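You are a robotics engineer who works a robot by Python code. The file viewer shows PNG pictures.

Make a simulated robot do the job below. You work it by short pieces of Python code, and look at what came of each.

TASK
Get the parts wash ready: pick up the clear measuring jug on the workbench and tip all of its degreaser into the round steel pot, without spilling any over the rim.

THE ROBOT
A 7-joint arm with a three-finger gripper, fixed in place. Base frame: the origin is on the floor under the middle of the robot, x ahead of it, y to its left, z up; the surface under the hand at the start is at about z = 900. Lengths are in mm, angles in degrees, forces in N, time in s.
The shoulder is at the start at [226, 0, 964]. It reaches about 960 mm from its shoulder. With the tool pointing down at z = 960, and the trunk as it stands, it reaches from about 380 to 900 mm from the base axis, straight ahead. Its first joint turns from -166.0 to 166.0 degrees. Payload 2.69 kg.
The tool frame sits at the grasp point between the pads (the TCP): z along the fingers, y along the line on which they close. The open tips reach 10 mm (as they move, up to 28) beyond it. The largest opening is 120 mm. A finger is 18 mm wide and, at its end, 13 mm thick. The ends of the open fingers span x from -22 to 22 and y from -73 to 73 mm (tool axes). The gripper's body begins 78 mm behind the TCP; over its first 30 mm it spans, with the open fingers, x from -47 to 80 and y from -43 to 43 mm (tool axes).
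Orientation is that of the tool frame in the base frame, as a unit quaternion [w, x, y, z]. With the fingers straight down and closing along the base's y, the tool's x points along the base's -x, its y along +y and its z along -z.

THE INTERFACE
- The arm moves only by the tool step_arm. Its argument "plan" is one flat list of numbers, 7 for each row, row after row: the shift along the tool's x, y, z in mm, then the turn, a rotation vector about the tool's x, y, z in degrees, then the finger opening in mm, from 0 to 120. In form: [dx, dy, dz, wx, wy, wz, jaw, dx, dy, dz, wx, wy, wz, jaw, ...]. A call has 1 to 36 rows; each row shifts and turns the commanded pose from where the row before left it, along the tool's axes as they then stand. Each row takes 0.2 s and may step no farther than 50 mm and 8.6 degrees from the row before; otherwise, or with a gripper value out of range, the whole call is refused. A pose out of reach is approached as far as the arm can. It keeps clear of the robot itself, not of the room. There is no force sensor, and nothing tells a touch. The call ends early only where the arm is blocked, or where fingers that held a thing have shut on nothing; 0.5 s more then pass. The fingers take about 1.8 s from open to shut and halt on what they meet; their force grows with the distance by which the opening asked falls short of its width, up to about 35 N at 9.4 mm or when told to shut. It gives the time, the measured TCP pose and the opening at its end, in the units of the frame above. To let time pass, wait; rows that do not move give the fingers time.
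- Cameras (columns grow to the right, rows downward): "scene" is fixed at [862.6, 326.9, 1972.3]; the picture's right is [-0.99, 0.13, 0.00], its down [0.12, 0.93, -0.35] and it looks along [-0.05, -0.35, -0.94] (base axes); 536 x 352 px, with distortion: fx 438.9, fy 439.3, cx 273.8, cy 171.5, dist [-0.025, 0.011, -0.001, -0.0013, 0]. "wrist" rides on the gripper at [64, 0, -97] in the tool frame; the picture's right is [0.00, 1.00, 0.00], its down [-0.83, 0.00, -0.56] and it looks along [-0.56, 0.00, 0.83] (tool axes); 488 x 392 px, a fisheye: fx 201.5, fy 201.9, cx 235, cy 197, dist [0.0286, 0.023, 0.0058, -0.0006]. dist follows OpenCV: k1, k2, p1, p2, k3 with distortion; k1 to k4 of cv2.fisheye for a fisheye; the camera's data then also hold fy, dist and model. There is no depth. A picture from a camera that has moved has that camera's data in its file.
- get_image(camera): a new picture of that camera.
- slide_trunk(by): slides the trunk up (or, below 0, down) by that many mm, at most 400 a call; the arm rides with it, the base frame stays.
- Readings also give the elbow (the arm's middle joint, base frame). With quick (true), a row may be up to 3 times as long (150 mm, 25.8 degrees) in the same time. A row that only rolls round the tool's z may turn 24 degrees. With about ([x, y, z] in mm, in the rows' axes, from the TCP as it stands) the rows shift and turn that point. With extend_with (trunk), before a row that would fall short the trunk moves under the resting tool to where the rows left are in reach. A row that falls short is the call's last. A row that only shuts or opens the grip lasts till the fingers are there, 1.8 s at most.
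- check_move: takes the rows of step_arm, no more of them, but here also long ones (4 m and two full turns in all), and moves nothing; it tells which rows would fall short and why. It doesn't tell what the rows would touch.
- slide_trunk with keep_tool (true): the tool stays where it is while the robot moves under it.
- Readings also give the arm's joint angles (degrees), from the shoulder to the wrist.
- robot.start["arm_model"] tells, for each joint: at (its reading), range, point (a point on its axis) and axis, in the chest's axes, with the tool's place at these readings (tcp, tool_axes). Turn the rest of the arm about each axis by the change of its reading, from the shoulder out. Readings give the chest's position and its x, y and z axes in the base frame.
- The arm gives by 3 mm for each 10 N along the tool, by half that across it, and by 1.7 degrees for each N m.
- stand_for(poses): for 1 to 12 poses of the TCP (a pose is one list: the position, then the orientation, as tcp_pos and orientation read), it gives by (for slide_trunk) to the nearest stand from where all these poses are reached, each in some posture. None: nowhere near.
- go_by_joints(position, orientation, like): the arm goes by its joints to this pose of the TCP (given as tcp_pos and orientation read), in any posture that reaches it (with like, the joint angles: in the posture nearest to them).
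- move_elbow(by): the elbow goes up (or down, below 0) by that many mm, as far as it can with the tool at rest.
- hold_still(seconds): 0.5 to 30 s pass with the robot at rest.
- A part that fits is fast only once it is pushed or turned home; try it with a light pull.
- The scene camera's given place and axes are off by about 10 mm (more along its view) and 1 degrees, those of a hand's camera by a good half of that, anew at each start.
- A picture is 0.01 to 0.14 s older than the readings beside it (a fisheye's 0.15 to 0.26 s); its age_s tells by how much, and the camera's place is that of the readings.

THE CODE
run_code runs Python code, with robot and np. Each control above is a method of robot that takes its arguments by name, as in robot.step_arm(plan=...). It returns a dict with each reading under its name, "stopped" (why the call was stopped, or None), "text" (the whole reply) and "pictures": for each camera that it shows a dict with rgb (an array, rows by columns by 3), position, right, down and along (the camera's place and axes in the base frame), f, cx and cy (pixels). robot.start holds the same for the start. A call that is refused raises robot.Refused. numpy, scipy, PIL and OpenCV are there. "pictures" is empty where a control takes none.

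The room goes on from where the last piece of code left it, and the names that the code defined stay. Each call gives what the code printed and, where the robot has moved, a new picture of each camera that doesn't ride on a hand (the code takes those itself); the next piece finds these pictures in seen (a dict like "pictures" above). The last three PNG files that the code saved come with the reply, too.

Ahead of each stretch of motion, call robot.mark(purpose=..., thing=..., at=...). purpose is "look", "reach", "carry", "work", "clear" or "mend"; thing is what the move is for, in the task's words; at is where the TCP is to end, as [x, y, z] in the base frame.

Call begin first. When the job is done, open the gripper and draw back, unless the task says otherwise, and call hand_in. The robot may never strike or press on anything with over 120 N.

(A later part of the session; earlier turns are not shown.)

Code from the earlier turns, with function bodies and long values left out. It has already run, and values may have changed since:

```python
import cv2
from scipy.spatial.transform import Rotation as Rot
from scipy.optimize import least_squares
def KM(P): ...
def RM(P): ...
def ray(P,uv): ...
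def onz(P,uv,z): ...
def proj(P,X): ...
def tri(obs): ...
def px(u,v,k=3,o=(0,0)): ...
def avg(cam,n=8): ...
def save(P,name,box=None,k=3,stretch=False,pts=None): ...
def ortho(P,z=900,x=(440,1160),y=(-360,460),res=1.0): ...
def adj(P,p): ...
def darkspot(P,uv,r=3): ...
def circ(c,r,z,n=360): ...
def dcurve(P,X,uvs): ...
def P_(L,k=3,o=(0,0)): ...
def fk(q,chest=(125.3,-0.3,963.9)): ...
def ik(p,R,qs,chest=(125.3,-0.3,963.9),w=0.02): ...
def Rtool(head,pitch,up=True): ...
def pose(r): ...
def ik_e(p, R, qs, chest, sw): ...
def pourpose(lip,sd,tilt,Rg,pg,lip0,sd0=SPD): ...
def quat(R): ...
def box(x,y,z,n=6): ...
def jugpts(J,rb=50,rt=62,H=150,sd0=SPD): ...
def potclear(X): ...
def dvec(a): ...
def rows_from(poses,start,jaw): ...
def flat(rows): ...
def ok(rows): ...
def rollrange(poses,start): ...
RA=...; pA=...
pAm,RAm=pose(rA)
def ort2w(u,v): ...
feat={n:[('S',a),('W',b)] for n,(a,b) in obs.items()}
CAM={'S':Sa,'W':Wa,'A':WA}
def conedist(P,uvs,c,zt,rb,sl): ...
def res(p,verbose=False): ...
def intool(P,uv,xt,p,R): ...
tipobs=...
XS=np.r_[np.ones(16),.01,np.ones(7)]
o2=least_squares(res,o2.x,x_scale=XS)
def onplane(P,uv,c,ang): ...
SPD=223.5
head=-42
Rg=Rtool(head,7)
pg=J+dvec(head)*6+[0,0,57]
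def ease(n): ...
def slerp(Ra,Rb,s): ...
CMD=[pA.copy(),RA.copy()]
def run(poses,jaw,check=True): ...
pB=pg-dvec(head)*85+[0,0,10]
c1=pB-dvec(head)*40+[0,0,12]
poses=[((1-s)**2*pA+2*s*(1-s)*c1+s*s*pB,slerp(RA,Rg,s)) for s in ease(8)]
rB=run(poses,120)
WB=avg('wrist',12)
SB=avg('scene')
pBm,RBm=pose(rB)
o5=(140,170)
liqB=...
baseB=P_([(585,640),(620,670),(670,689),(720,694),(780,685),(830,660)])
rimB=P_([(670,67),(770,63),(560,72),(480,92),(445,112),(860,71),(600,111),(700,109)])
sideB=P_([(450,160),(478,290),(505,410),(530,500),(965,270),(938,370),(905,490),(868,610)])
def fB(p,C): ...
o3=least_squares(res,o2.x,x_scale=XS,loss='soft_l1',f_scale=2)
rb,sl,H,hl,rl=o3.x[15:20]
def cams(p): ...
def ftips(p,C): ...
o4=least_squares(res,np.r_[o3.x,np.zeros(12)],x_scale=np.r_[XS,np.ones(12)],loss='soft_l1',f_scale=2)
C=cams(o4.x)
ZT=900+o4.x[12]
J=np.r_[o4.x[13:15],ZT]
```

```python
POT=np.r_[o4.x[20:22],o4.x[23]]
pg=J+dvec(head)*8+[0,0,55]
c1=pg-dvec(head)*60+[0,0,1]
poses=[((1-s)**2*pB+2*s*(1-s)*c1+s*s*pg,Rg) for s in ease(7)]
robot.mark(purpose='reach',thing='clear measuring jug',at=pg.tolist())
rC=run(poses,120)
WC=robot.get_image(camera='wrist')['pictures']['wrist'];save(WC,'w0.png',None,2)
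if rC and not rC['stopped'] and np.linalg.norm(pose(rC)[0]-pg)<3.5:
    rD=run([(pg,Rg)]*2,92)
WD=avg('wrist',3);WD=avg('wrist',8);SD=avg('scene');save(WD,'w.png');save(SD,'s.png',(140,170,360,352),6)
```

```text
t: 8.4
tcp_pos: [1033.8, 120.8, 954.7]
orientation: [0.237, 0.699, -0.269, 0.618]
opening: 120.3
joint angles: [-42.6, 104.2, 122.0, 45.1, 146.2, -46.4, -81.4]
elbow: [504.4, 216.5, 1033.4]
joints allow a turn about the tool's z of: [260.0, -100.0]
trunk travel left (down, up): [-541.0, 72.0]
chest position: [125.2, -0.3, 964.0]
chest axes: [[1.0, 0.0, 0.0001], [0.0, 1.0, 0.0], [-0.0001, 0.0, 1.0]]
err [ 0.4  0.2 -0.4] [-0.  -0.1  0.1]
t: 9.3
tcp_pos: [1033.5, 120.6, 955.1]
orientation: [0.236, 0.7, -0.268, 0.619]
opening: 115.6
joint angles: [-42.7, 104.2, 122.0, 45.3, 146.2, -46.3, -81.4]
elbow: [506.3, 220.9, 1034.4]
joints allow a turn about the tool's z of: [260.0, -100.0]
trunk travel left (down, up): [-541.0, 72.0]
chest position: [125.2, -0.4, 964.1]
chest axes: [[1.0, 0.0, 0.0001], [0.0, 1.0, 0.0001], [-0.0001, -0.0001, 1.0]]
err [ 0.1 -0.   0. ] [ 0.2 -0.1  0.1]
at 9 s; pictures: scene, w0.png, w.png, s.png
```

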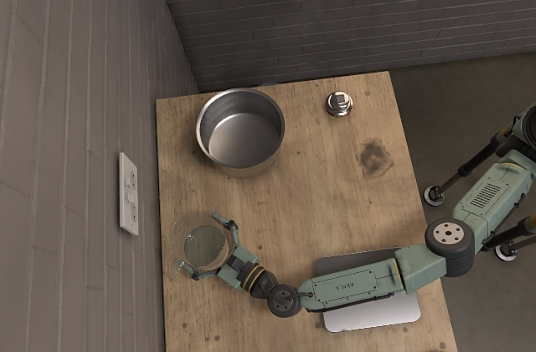

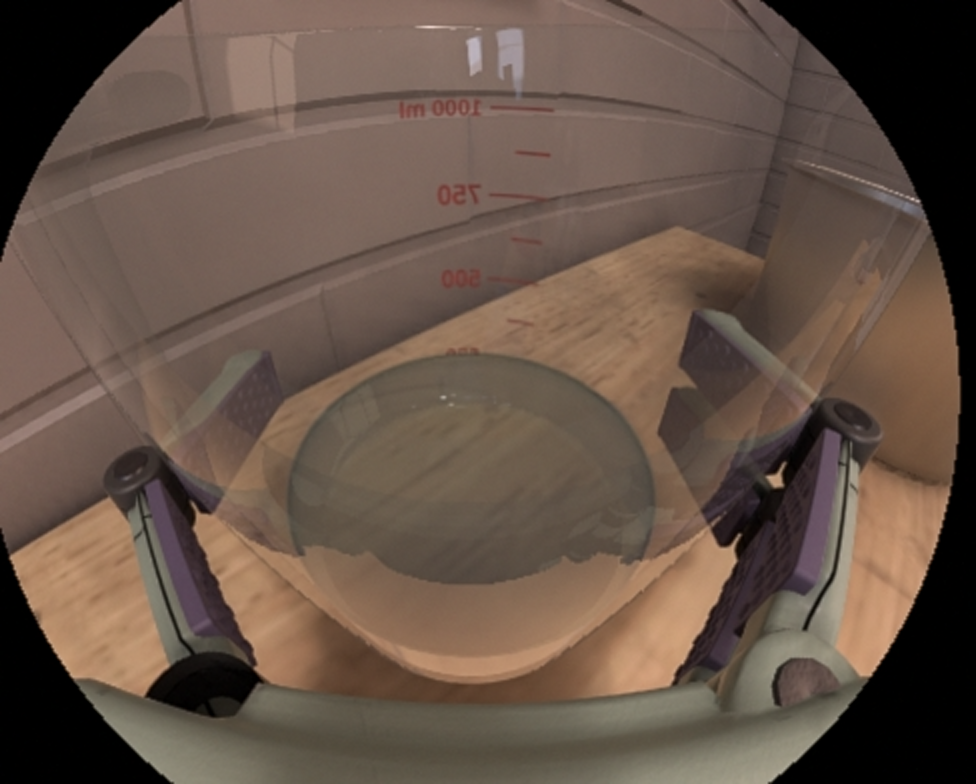

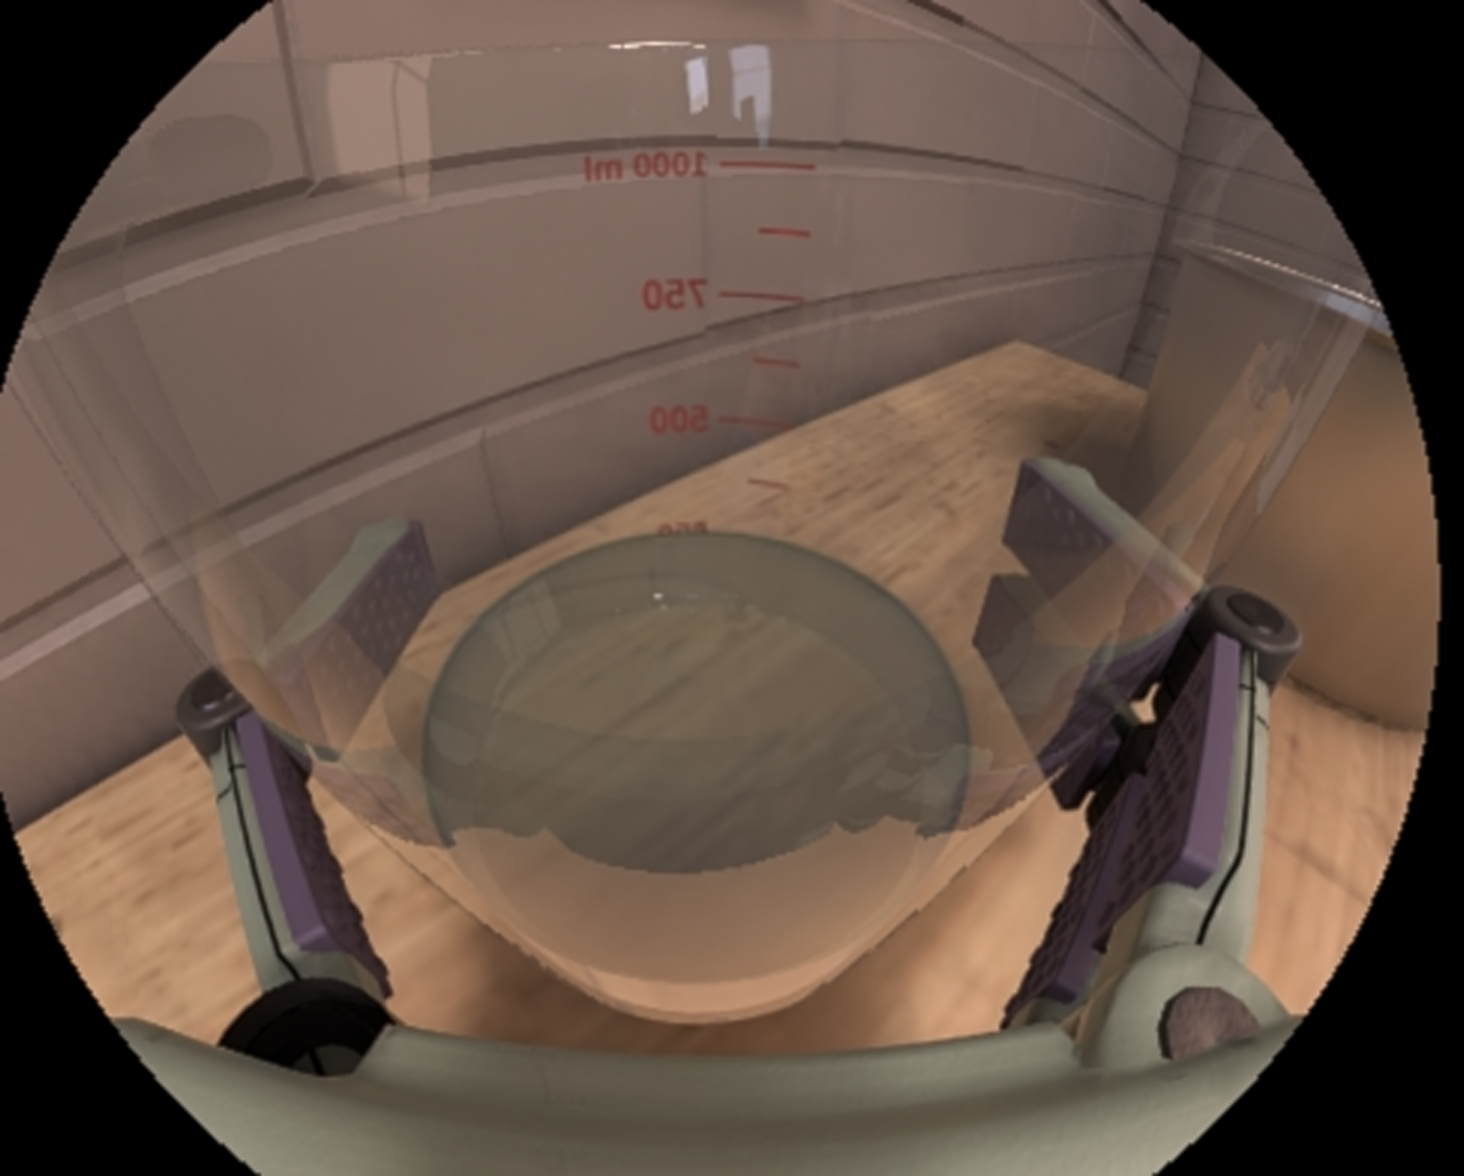

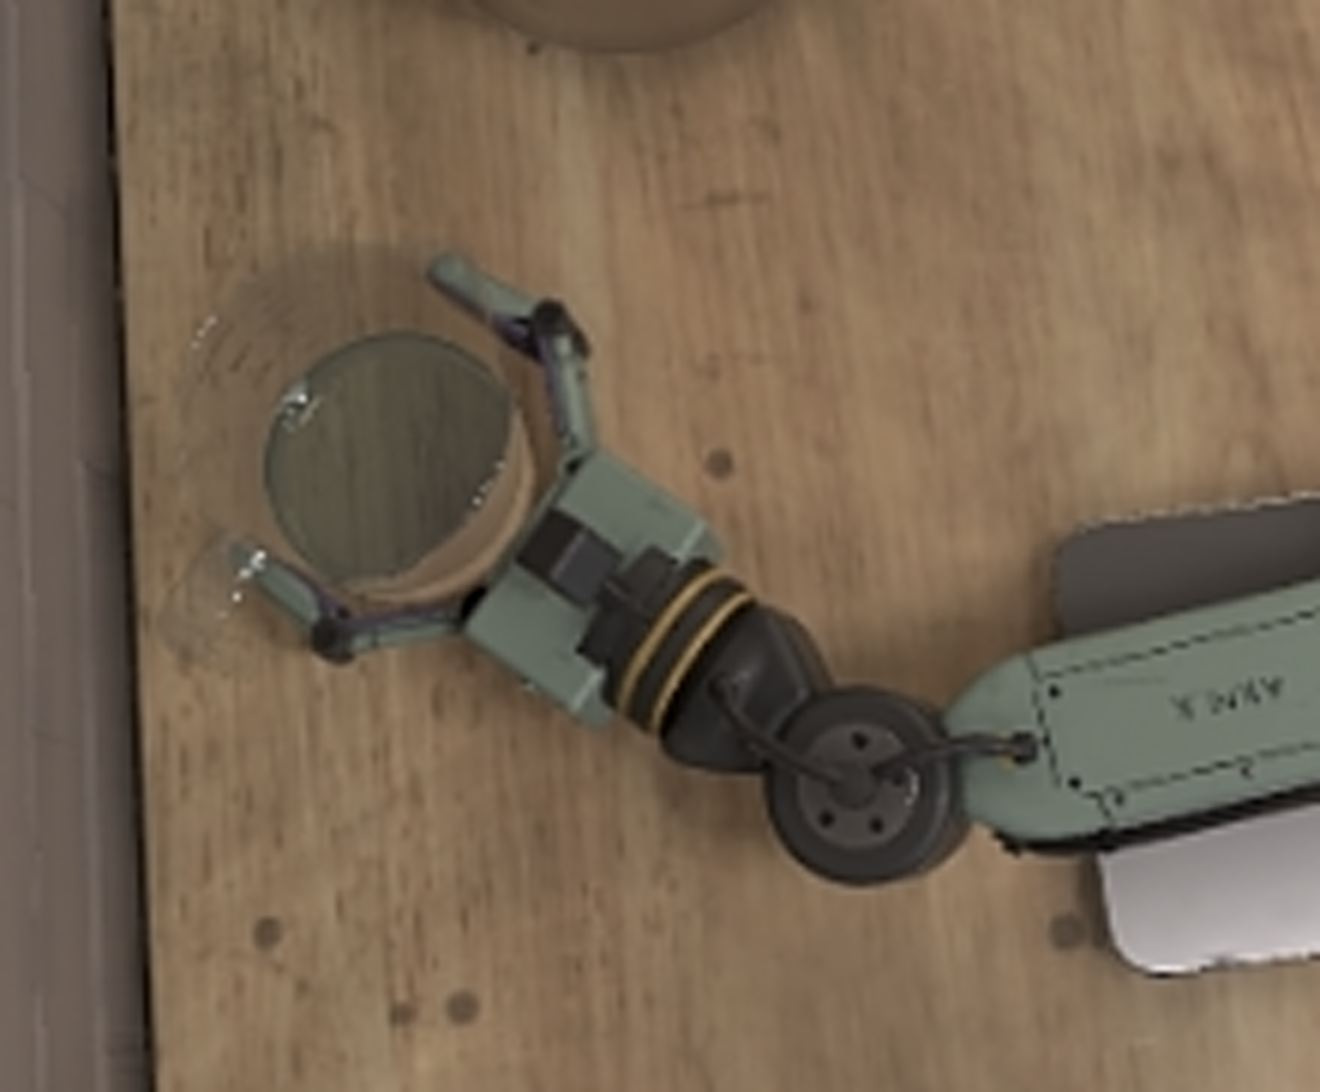

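```python
print(robot.get_image(camera='scene')['text'])
robot.mark(purpose='carry',thing='clear measuring jug',at=[1030,-10,1085])
pL=pg+[-2,-2,22]
rE=run([(pg+(pL-pg)*s,Rg) for s in ease(4)],92)
WE=avg('wrist',3);WE=avg('wrist',8);save(WE,'w.png')
def track(Pa,Pb,boxes=((190,45,275,65),(210,90,272,108),(212,132,268,148))):
    out=[]
    red=lambda P:(np.asarray(P['rgb'],np.float32)[...,0]/(np.asarray(P['rgb'],np.float32)[...,1]+5)).astype(np.float32)
    a,b=red(Pa),red(Pb)
    for x0,y0,x1,y1 in boxes:
        m=cv2.matchTemplate(b[y0-25:y1+25,x0-25:x1+25],a[y0:y1,x0:x1],cv2.TM_CCOEFF_NORMED)
        m=cv2.resize(m,None,fx=5,fy=5,interpolation=cv2.INTER_CUBIC);j,i=np.unravel_index(m.argmax(),m.shape)
        out.append((round(float((i-2)/5-25),1),round(float((j-2)/5-25),1),round(float(m.max()),2)))
    return out
print(track(WC,WD),track(WD,WE))
```

```text
taken
t: 10.4
tcp_pos: [1032.1, 120.6, 975.6]
orientation: [0.237, 0.7, -0.269, 0.618]
opening: 115.6
joint angles: [-42.7, 106.3, 122.3, 45.5, 145.9, -46.6, -83.3]
elbow: [503.2, 214.3, 1048.0]
joints allow a turn about the tool's z of: [260.0, -90.0]
trunk travel left (down, up): [-541.0, 72.0]
chest position: [125.6, -0.2, 964.0]
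chest axes: [[1.0, 0.0, -0.0005], [0.0, 1.0, -0.0001], [0.0005, 0.0001, 1.0]]
err [ 0.7  2.  -1.5] [-0.  -0.1  0. ]
[(-5.0, 1.0, 0.98), (-4.6, 0.6, 0.99), (-4.2, 0.4, 1.0)] [(0.0, 0.0, 0.99), (0.0, 0.0, 1.0), (0.0, -0.2, 0.99)]
at 10 s; pictures: scene, w.png
```

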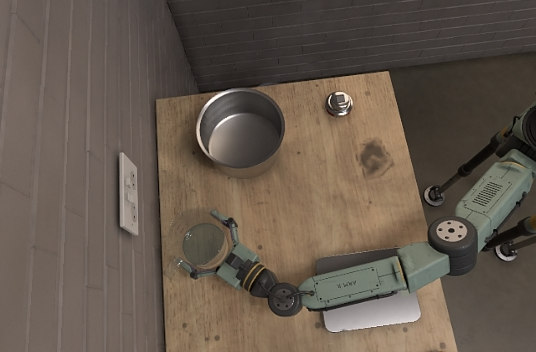

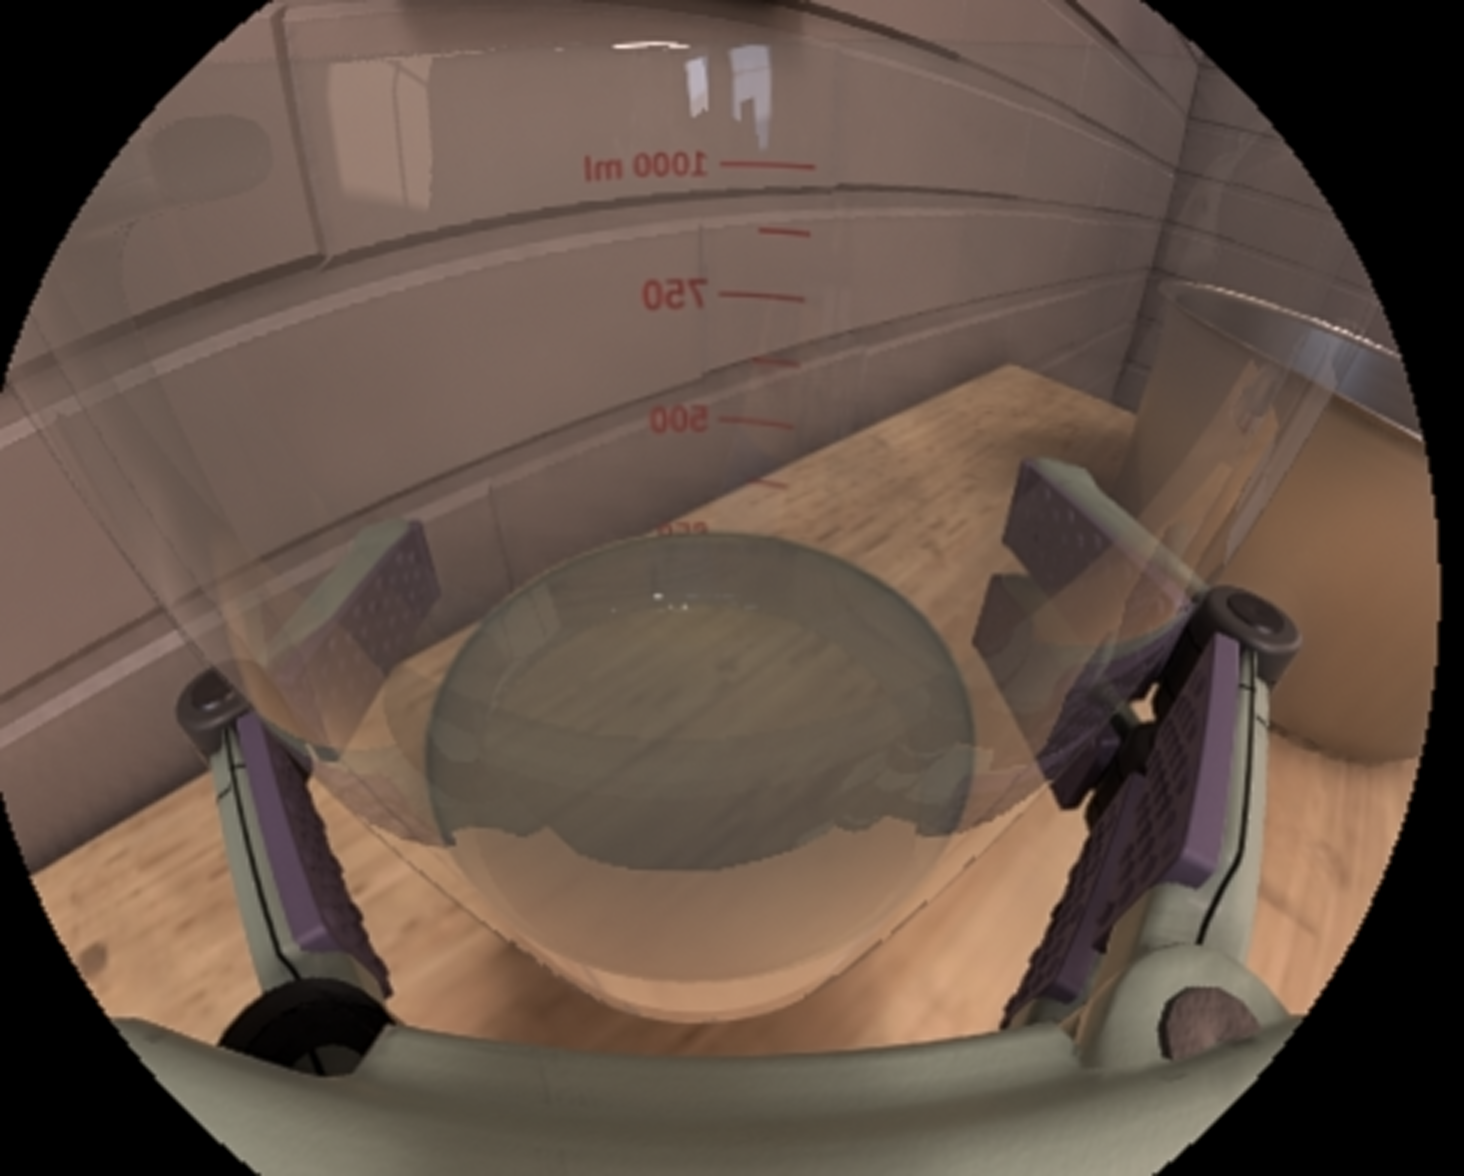

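```python
from scipy.interpolate import PchipInterpolator,CubicSpline
Jh=J-Rg[:,1]*3.3   # jug as held, at the grasp pose
lip0=Jh+dvec(SPD)*72+[0,0,145]
POT=np.array([914,-131,1014.])
JW=np.vstack([jugpts(Jh,49.5,60.5,145,SPD),[Jh+dvec(SPD)*(49+23*s)+[0,0,145*s] for s in np.linspace(0,1,30)]]+[[Jh-dvec(SPD+d)*106+[0,0,h] for h in np.linspace(27,140,8)] for d in(-6,7)])
JT=(JW-pg)@Rg
HAND=np.vstack([box((-10,10),(-71,-57),(-35,13)),box((-11,11),(-79,-57),(-48,-30)),box((-10,10),(-68,-30),(-78,-48)),
  box((-23,23),(57,71),(-35,13),10),box((-24,24),(57,79),(-48,-30),10),box((-23,23),(30,68),(-78,-48),10),
  box((-47,80),(-43,43),(-135,-78),10),box((-50,50),(-50,50),(-285,-135),10)])
# liquid held versus tilt
g=np.array(np.meshgrid(np.arange(-60,74,1.5),np.arange(-60,61,1.5),np.arange(3.75,145,1.5))).reshape(3,-1).T
ang=np.arctan2(g[:,1],g[:,0]);rin=47.5+.077*g[:,2]+12*np.clip((g[:,2]-120)/25,0,1)*np.exp(-(ang/.35)**2)
g=g[np.hypot(g[:,0],g[:,1])<rin];dv=1.5**3/1000
print('vol',(g[:,2]<39.8).sum()*dv)
print([(t,round(((g[:,2]*np.cos(np.radians(t))-g[:,0]*np.sin(np.radians(t)))<max(145*np.cos(np.radians(t))-70*np.sin(np.radians(t)),120*np.cos(np.radians(t))-56.7*np.sin(np.radians(t)))).sum()*dv)) for t in range(50,95,4)])
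for tilt in (40,50,55,60,65,70,75,80,90,100,115):
    for lz in range(0,200,2):
        p,R=pourpose(POT+[16,36,lz],223,tilt,Rg,pg,lip0,SPD);X=np.vstack([HAND,JT])@R.T+p
        if potclear(X)>15: break
    print(tilt,lz,p,'maxx',X[X[:,0].argmax()])
print(lip0-POT,(JT@Rg.T+pg)[:,0].max())
```

```text
vol 285.042375
[(50, 486), (54, 389), (58, 296), (62, 213), (66, 160), (70, 114), (74, 74), (78, 41), (82, 16), (86, 4), (90, 5), (94, 6)]
40 108 [1016.8  -25.3 1097.6] maxx [1092.4   41.3 1145.6]
50 90 [1018.6  -23.6 1099.3] maxx [1087.1   36.3 1164.1]
55 80 [1018.6  -23.6 1099.2] maxx [1086.7   -6.6 1091. ]
60 70 [1018.   -24.2 1099. ] maxx [1086.4   -6.9 1096.3]
65 62 [1016.7  -25.4 1100.8] maxx [1085.4  -11.9 1098.2]
70 54 [1014.8  -27.2 1102.4] maxx [1083.5  -16.7 1099.3]
75 46 [1012.3  -29.5 1103.7] maxx [1081.1  -19.  1105.6]
80 40 [1009.2  -32.4 1106.7] maxx [1077.9  -23.9 1107.4]
90 28 [1001.4  -39.6 1111.3] maxx [1069.8  -32.3 1115.3]
100 18 [ 991.6  -48.8 1115.9] maxx [1059.6  -40.  1116.7]
115 2 [ 973.8  -65.4 1116.9] maxx [1040.9  -54.8 1126.5]
[ 63.4 209.8  31.1] 1113.729014867866
at 10 s; pictures: none, as the robot has not moved
```

```python
lzf=PchipInterpolator([40,50,60,70,80,90,100,115],[108,89,70,54,40,29,22,18])
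def PP(t): return pourpose(POT+[16,36,float(lzf(t))],223,t,Rg,pg,lip0,SPD)
def report(poses):
    cl=[];mx=[];mz=[]
    for p,R in poses:
        X=np.vstack([HAND,JT])@R.T+p;cl.append(potclear(X));mx.append(X[:,0].max());mz.append(X[:,2].min())
    rows=rows_from(poses,CMD,0)
    print('pot clear',round(min(cl)),'max x',round(max(mx)),'min z',round(min(mz)),'step',np.linalg.norm(rows[:,:3],axis=1).max().round(1),np.linalg.norm(rows[:,3:6],axis=1).max().round(1))
    return min(cl)>12 and max(mx)<1122
pP,RP=PP(46)
c1=np.array([1010,55,1085.])
n=16;u=np.arange(1,n+1)/n
sm=lambda s:(lambda s:s*s*(3-2*s))(np.clip(s,0,1))
poses=[((1-s)**2*pL+2*s*(1-s)*c1+s*s*pP,slerp(Rg,RP,t)) for s,t in zip(sm(u/.9),sm((u-.3)/.7))]
if report(poses):
    robot.mark(purpose='carry',thing='clear measuring jug',at=pP.tolist())
    rF=run(poses,92)
    WF=avg('wrist',3);WF=avg('wrist',4);SF=avg('scene',4);print(track(WD,WF))
    p,R=pose(rF);lipT=Rg.T@(lip0-pg);lp=p+R@lipT;print('lip',lp)
    mk=[(np.array([lp-[0,0,h] for h in np.arange(0,lp[2]-903,4)]),(255,0,0)),(circ(POT,105,POT[2],90),(0,255,0))]
    save(adj(WF,o4.x[6:12]),'w.png',None,3,False,mk);save(adj(SF,o4.x[:6]),'s.png',(130,70,330,250),6,False,mk)
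```

```text
pot clear 13 max x 1111 min z 925 step 20.4 6.1
t: 14.1
tcp_pos: [1018.5, -23.0, 1098.0]
orientation: [-0.04, 0.53, -0.483, 0.696]
opening: 115.6
joint angles: [-45.0, 114.9, 104.8, 67.5, 148.1, -20.5, -40.2]
elbow: [484.7, 211.0, 1107.7]
joints allow a turn about the tool's z of: [220.0, -150.0]
trunk travel left (down, up): [-541.0, 72.0]
chest position: [125.6, 1.1, 964.1]
chest axes: [[1.0, 0.0, -0.0002], [0.0, 1.0, 0.0001], [0.0002, -0.0001, 1.0]]
err [0.3 1.  0. ] [-0.1  0.2 -0.2]
[(0.0, 0.0, 0.92), (0.0, -0.2, 0.96), (0.0, -0.2, 0.98)]
lip [ 930.1  -93.6 1111. ]
at 15 s; pictures: scene, w.png, s.png
```

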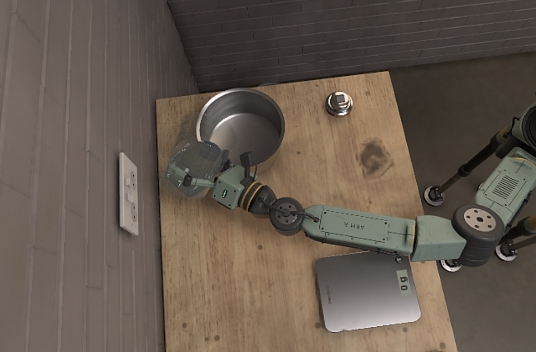

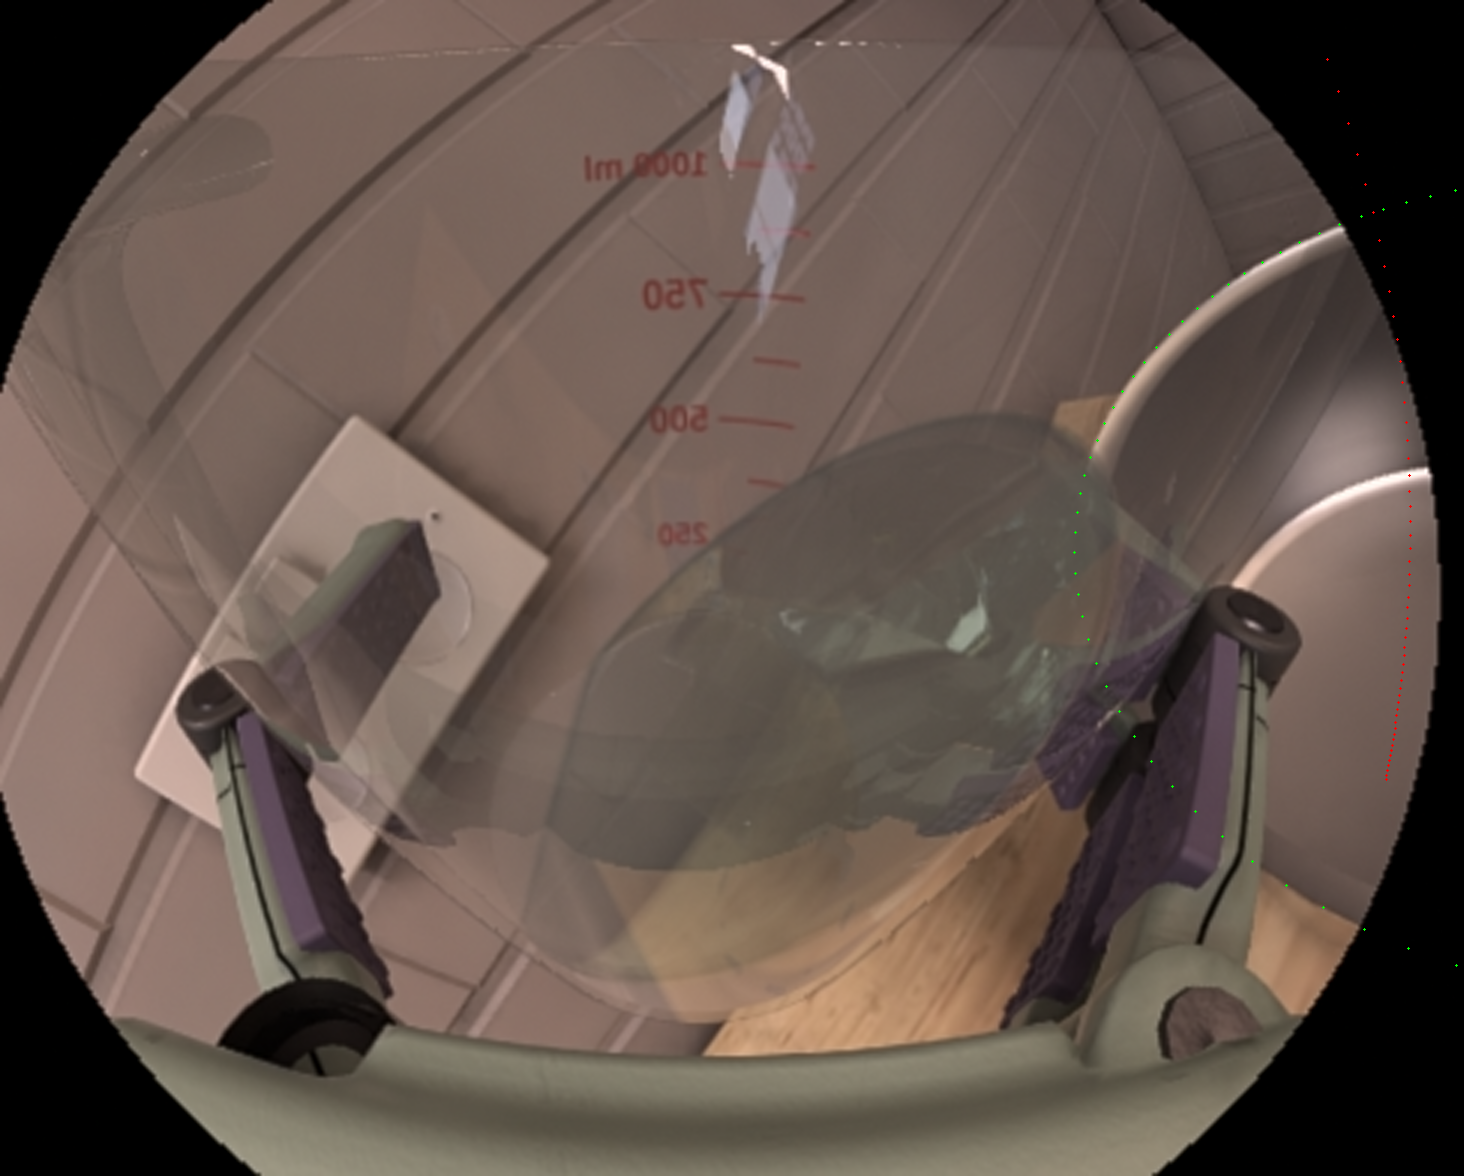

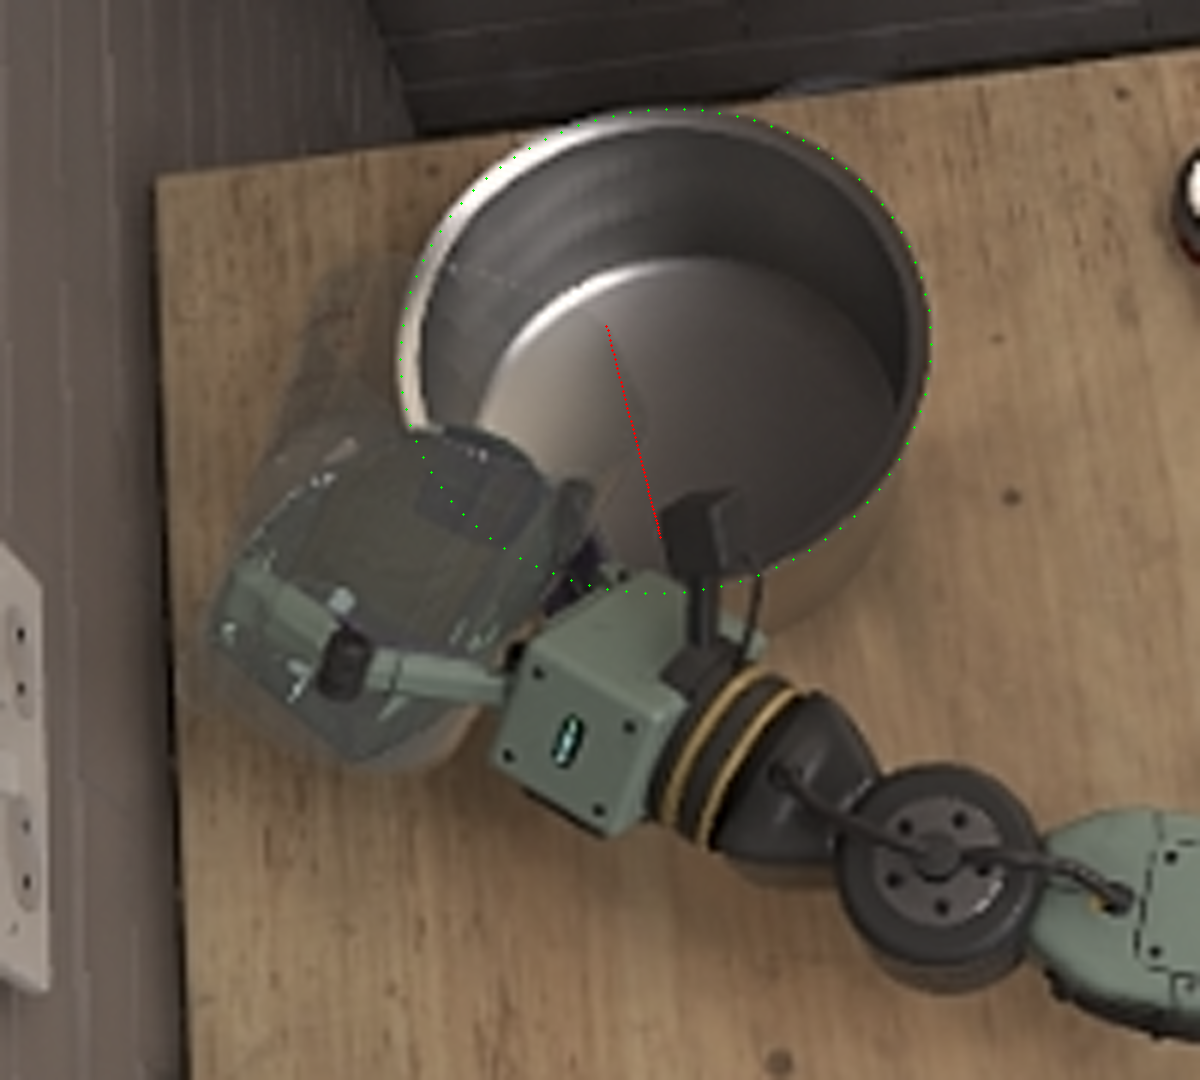

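```python
steps=[1.5,2.5,2.5,2.0]+[1.2]*9+[1.4]*8+[1.7]*7+[2.5,3.2,3.8,3.8,3.8,3.0,2.0,1.0]
T=46+np.cumsum(steps);print(len(T),T)
poses=[PP(t) for t in T]
if report(poses):
    robot.mark(purpose='work',thing='degreaser from the clear measuring jug into the round steel pot',at=poses[-1][0].tolist())
    rG=run(poses,92)
    W_=robot.get_image(camera='wrist')['pictures']['wrist'];save(W_,'w0.png',None,2)
    robot.hold_still(seconds=1.5)
    WG=avg('wrist',2);SG=avg('scene',3);print(track(WD,WG))
    save(WG,'w.png');save(SG,'s.png',(130,70,330,250),6)
```

```text
36 [ 47.5  50.   52.5  54.5  55.7  56.9  58.1  59.3  60.5  61.7  62.9  64.1
  65.3  66.7  68.1  69.5  70.9  72.3  73.7  75.1  76.5  78.2  79.9  81.6
  83.3  85.   86.7  88.4  90.9  94.1  97.9 101.7 105.5 108.5 110.5 111.5]
pot clear 13 max x 1089 min z 1018 step 6.7 3.8
t: 22.3
tcp_pos: [980.2, -61.6, 1130.9]
orientation: [0.423, -0.154, 0.646, -0.616]
opening: 115.6
joint angles: [-49.7, 108.1, 91.0, 78.3, 144.5, -13.9, 37.5]
elbow: [473.0, 240.2, 1072.6]
joints allow a turn about the tool's z of: [150.0, -230.0]
trunk travel left (down, up): [-541.0, 72.0]
chest position: [125.6, 1.1, 964.3]
chest axes: [[1.0, 0.0, -0.0002], [0.0, 1.0, 0.0001], [0.0002, -0.0001, 1.0]]
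err [ 1.9 -0.4  1.1] [0.  0.  0.1]
[(0.0, 0.0, 0.95), (0.0, -0.2, 0.96), (0.0, -0.4, 0.9)]
at 24 s; pictures: scene, w0.png, w.png, s.png
```

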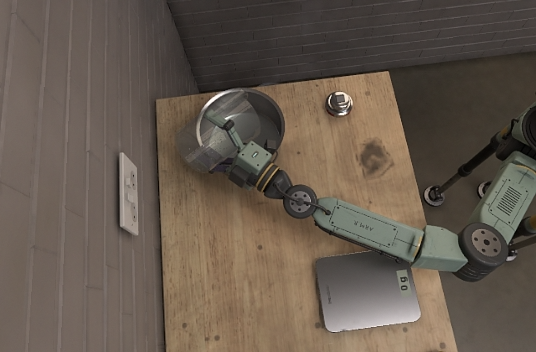

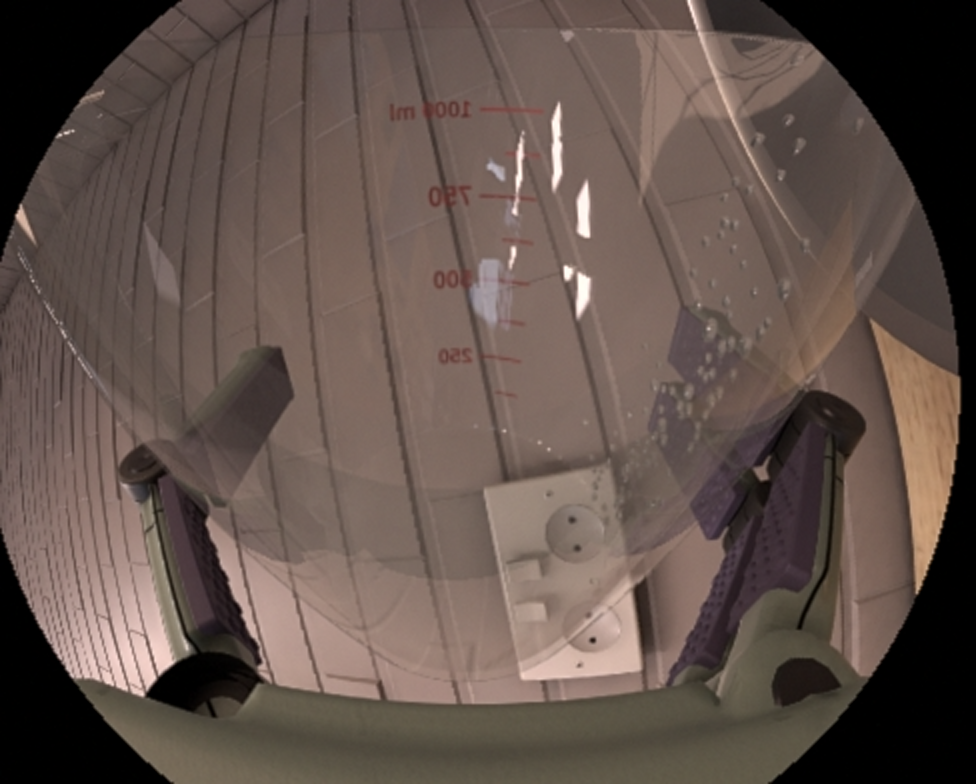

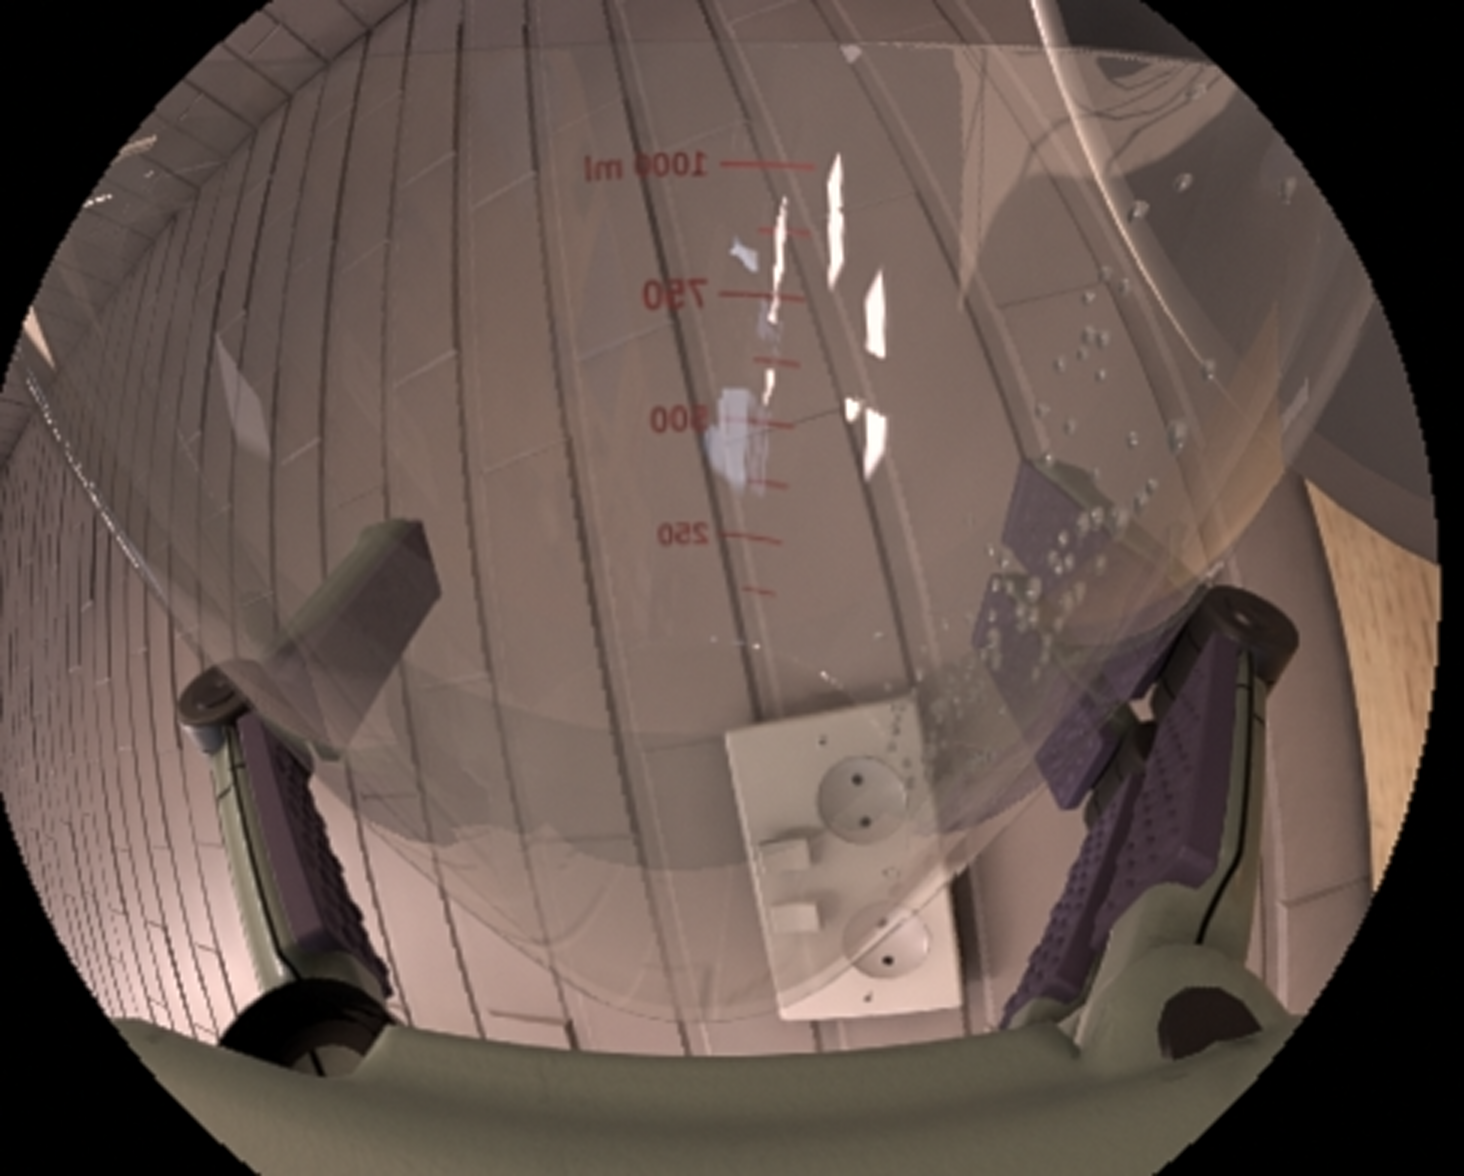

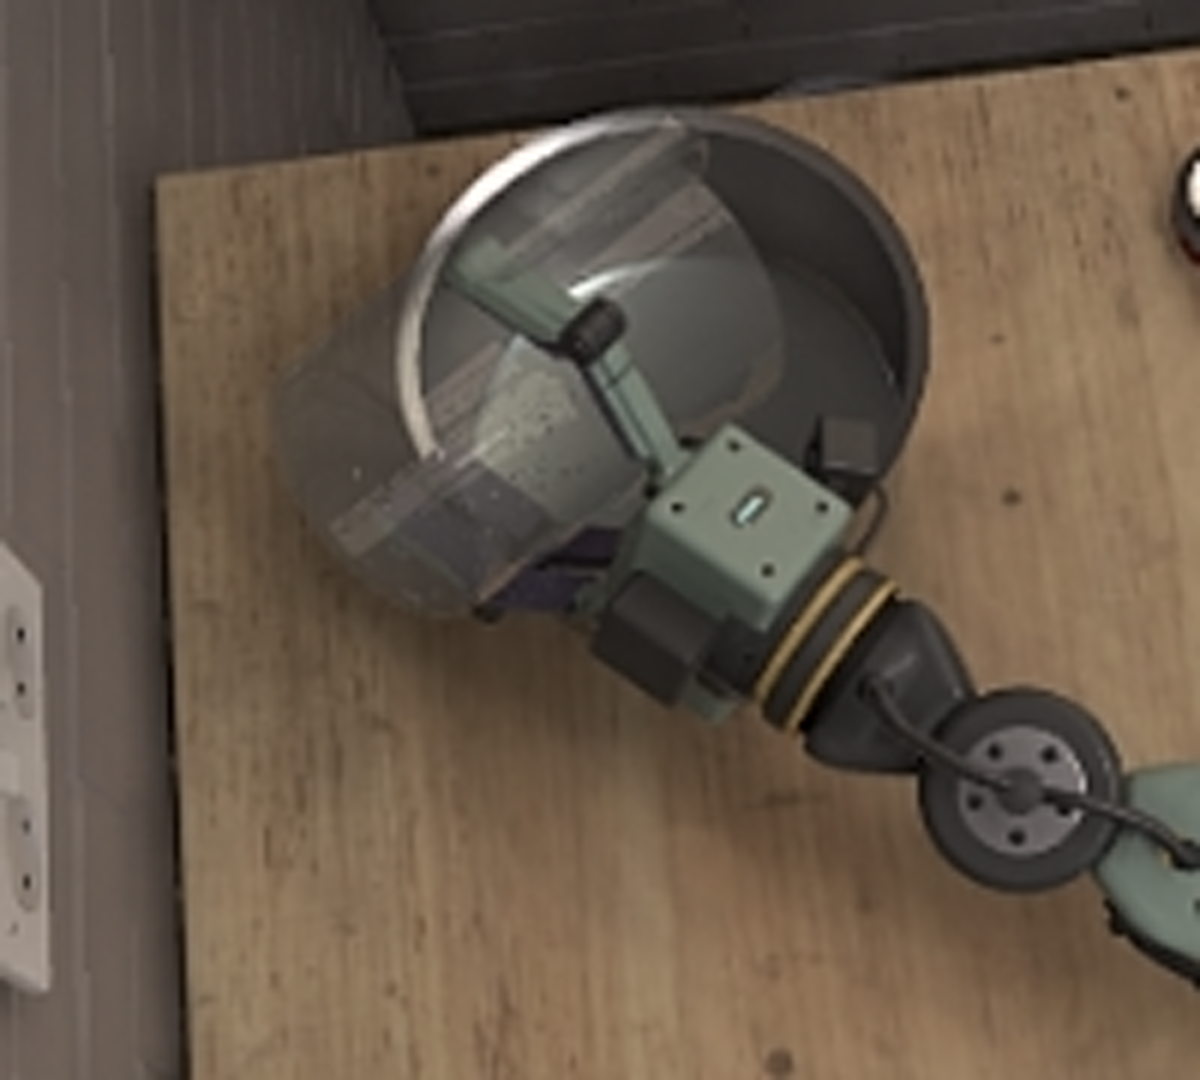

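```python
keys=[PP(111.5),PP(85),PP(58),(np.array([1019,20,1087.]),slerp(Rg,RP,.55)),(np.array([1027,92,1022.]),slerp(Rg,RP,.06)),(pg+[0,-1,18],Rg),(pg+[0,0,-.7],Rg)]
keys=[(p+[0,0,4*(i in(1,2))],R) for i,(p,R) in enumerate(keys)]
tk=np.array([0,1.0,1.75,2.65,3.5,4.2,5.0])
V=np.array([np.r_[p,Rot.from_matrix(R@Rg.T).as_rotvec()] for p,R in keys])
f=PchipInterpolator(np.r_[-1,tk,6],np.vstack([V[0],V,V[-1]]))
poses=[(v[:3],Rot.from_rotvec(v[3:]).as_matrix()@Rg) for v in f(np.arange(1,26)*.2)]
if report(poses):
    robot.mark(purpose='carry',thing='clear measuring jug',at=pg.tolist())
    rH=run(poses,92)
    WH=avg('wrist',2);WH=avg('wrist',4);SH=avg('scene',4);print(track(WD,WH))
    save(WH,'w.png');save(SH,'s.png',(130,70,350,320),5)
```

```text
pot clear 19 max x 1114 min z 899 step 26.5 7.6
t: 29.1
tcp_pos: [1032.9, 120.2, 954.6]
orientation: [0.238, 0.7, -0.269, 0.618]
opening: 115.6
joint angles: [-40.5, 106.8, 130.4, 44.9, 136.2, -48.6, -78.2]
elbow: [510.9, 208.0, 1044.5]
joints allow a turn about the tool's z of: [260.0, -100.0]
trunk travel left (down, up): [-541.0, 72.0]
chest position: [125.6, 0.2, 964.3]
chest axes: [[1.0, 0.0, 0.0001], [0.0, 1.0, 0.0001], [-0.0001, -0.0001, 1.0]]
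err [-0.5 -0.4  0.2] [-0.1 -0.1 -0. ]
[(0.0, -0.2, 1.0), (0.0, -0.2, 1.0), (0.0, -0.4, 1.0)]
at 29 s; pictures: scene, w.png, s.png
```

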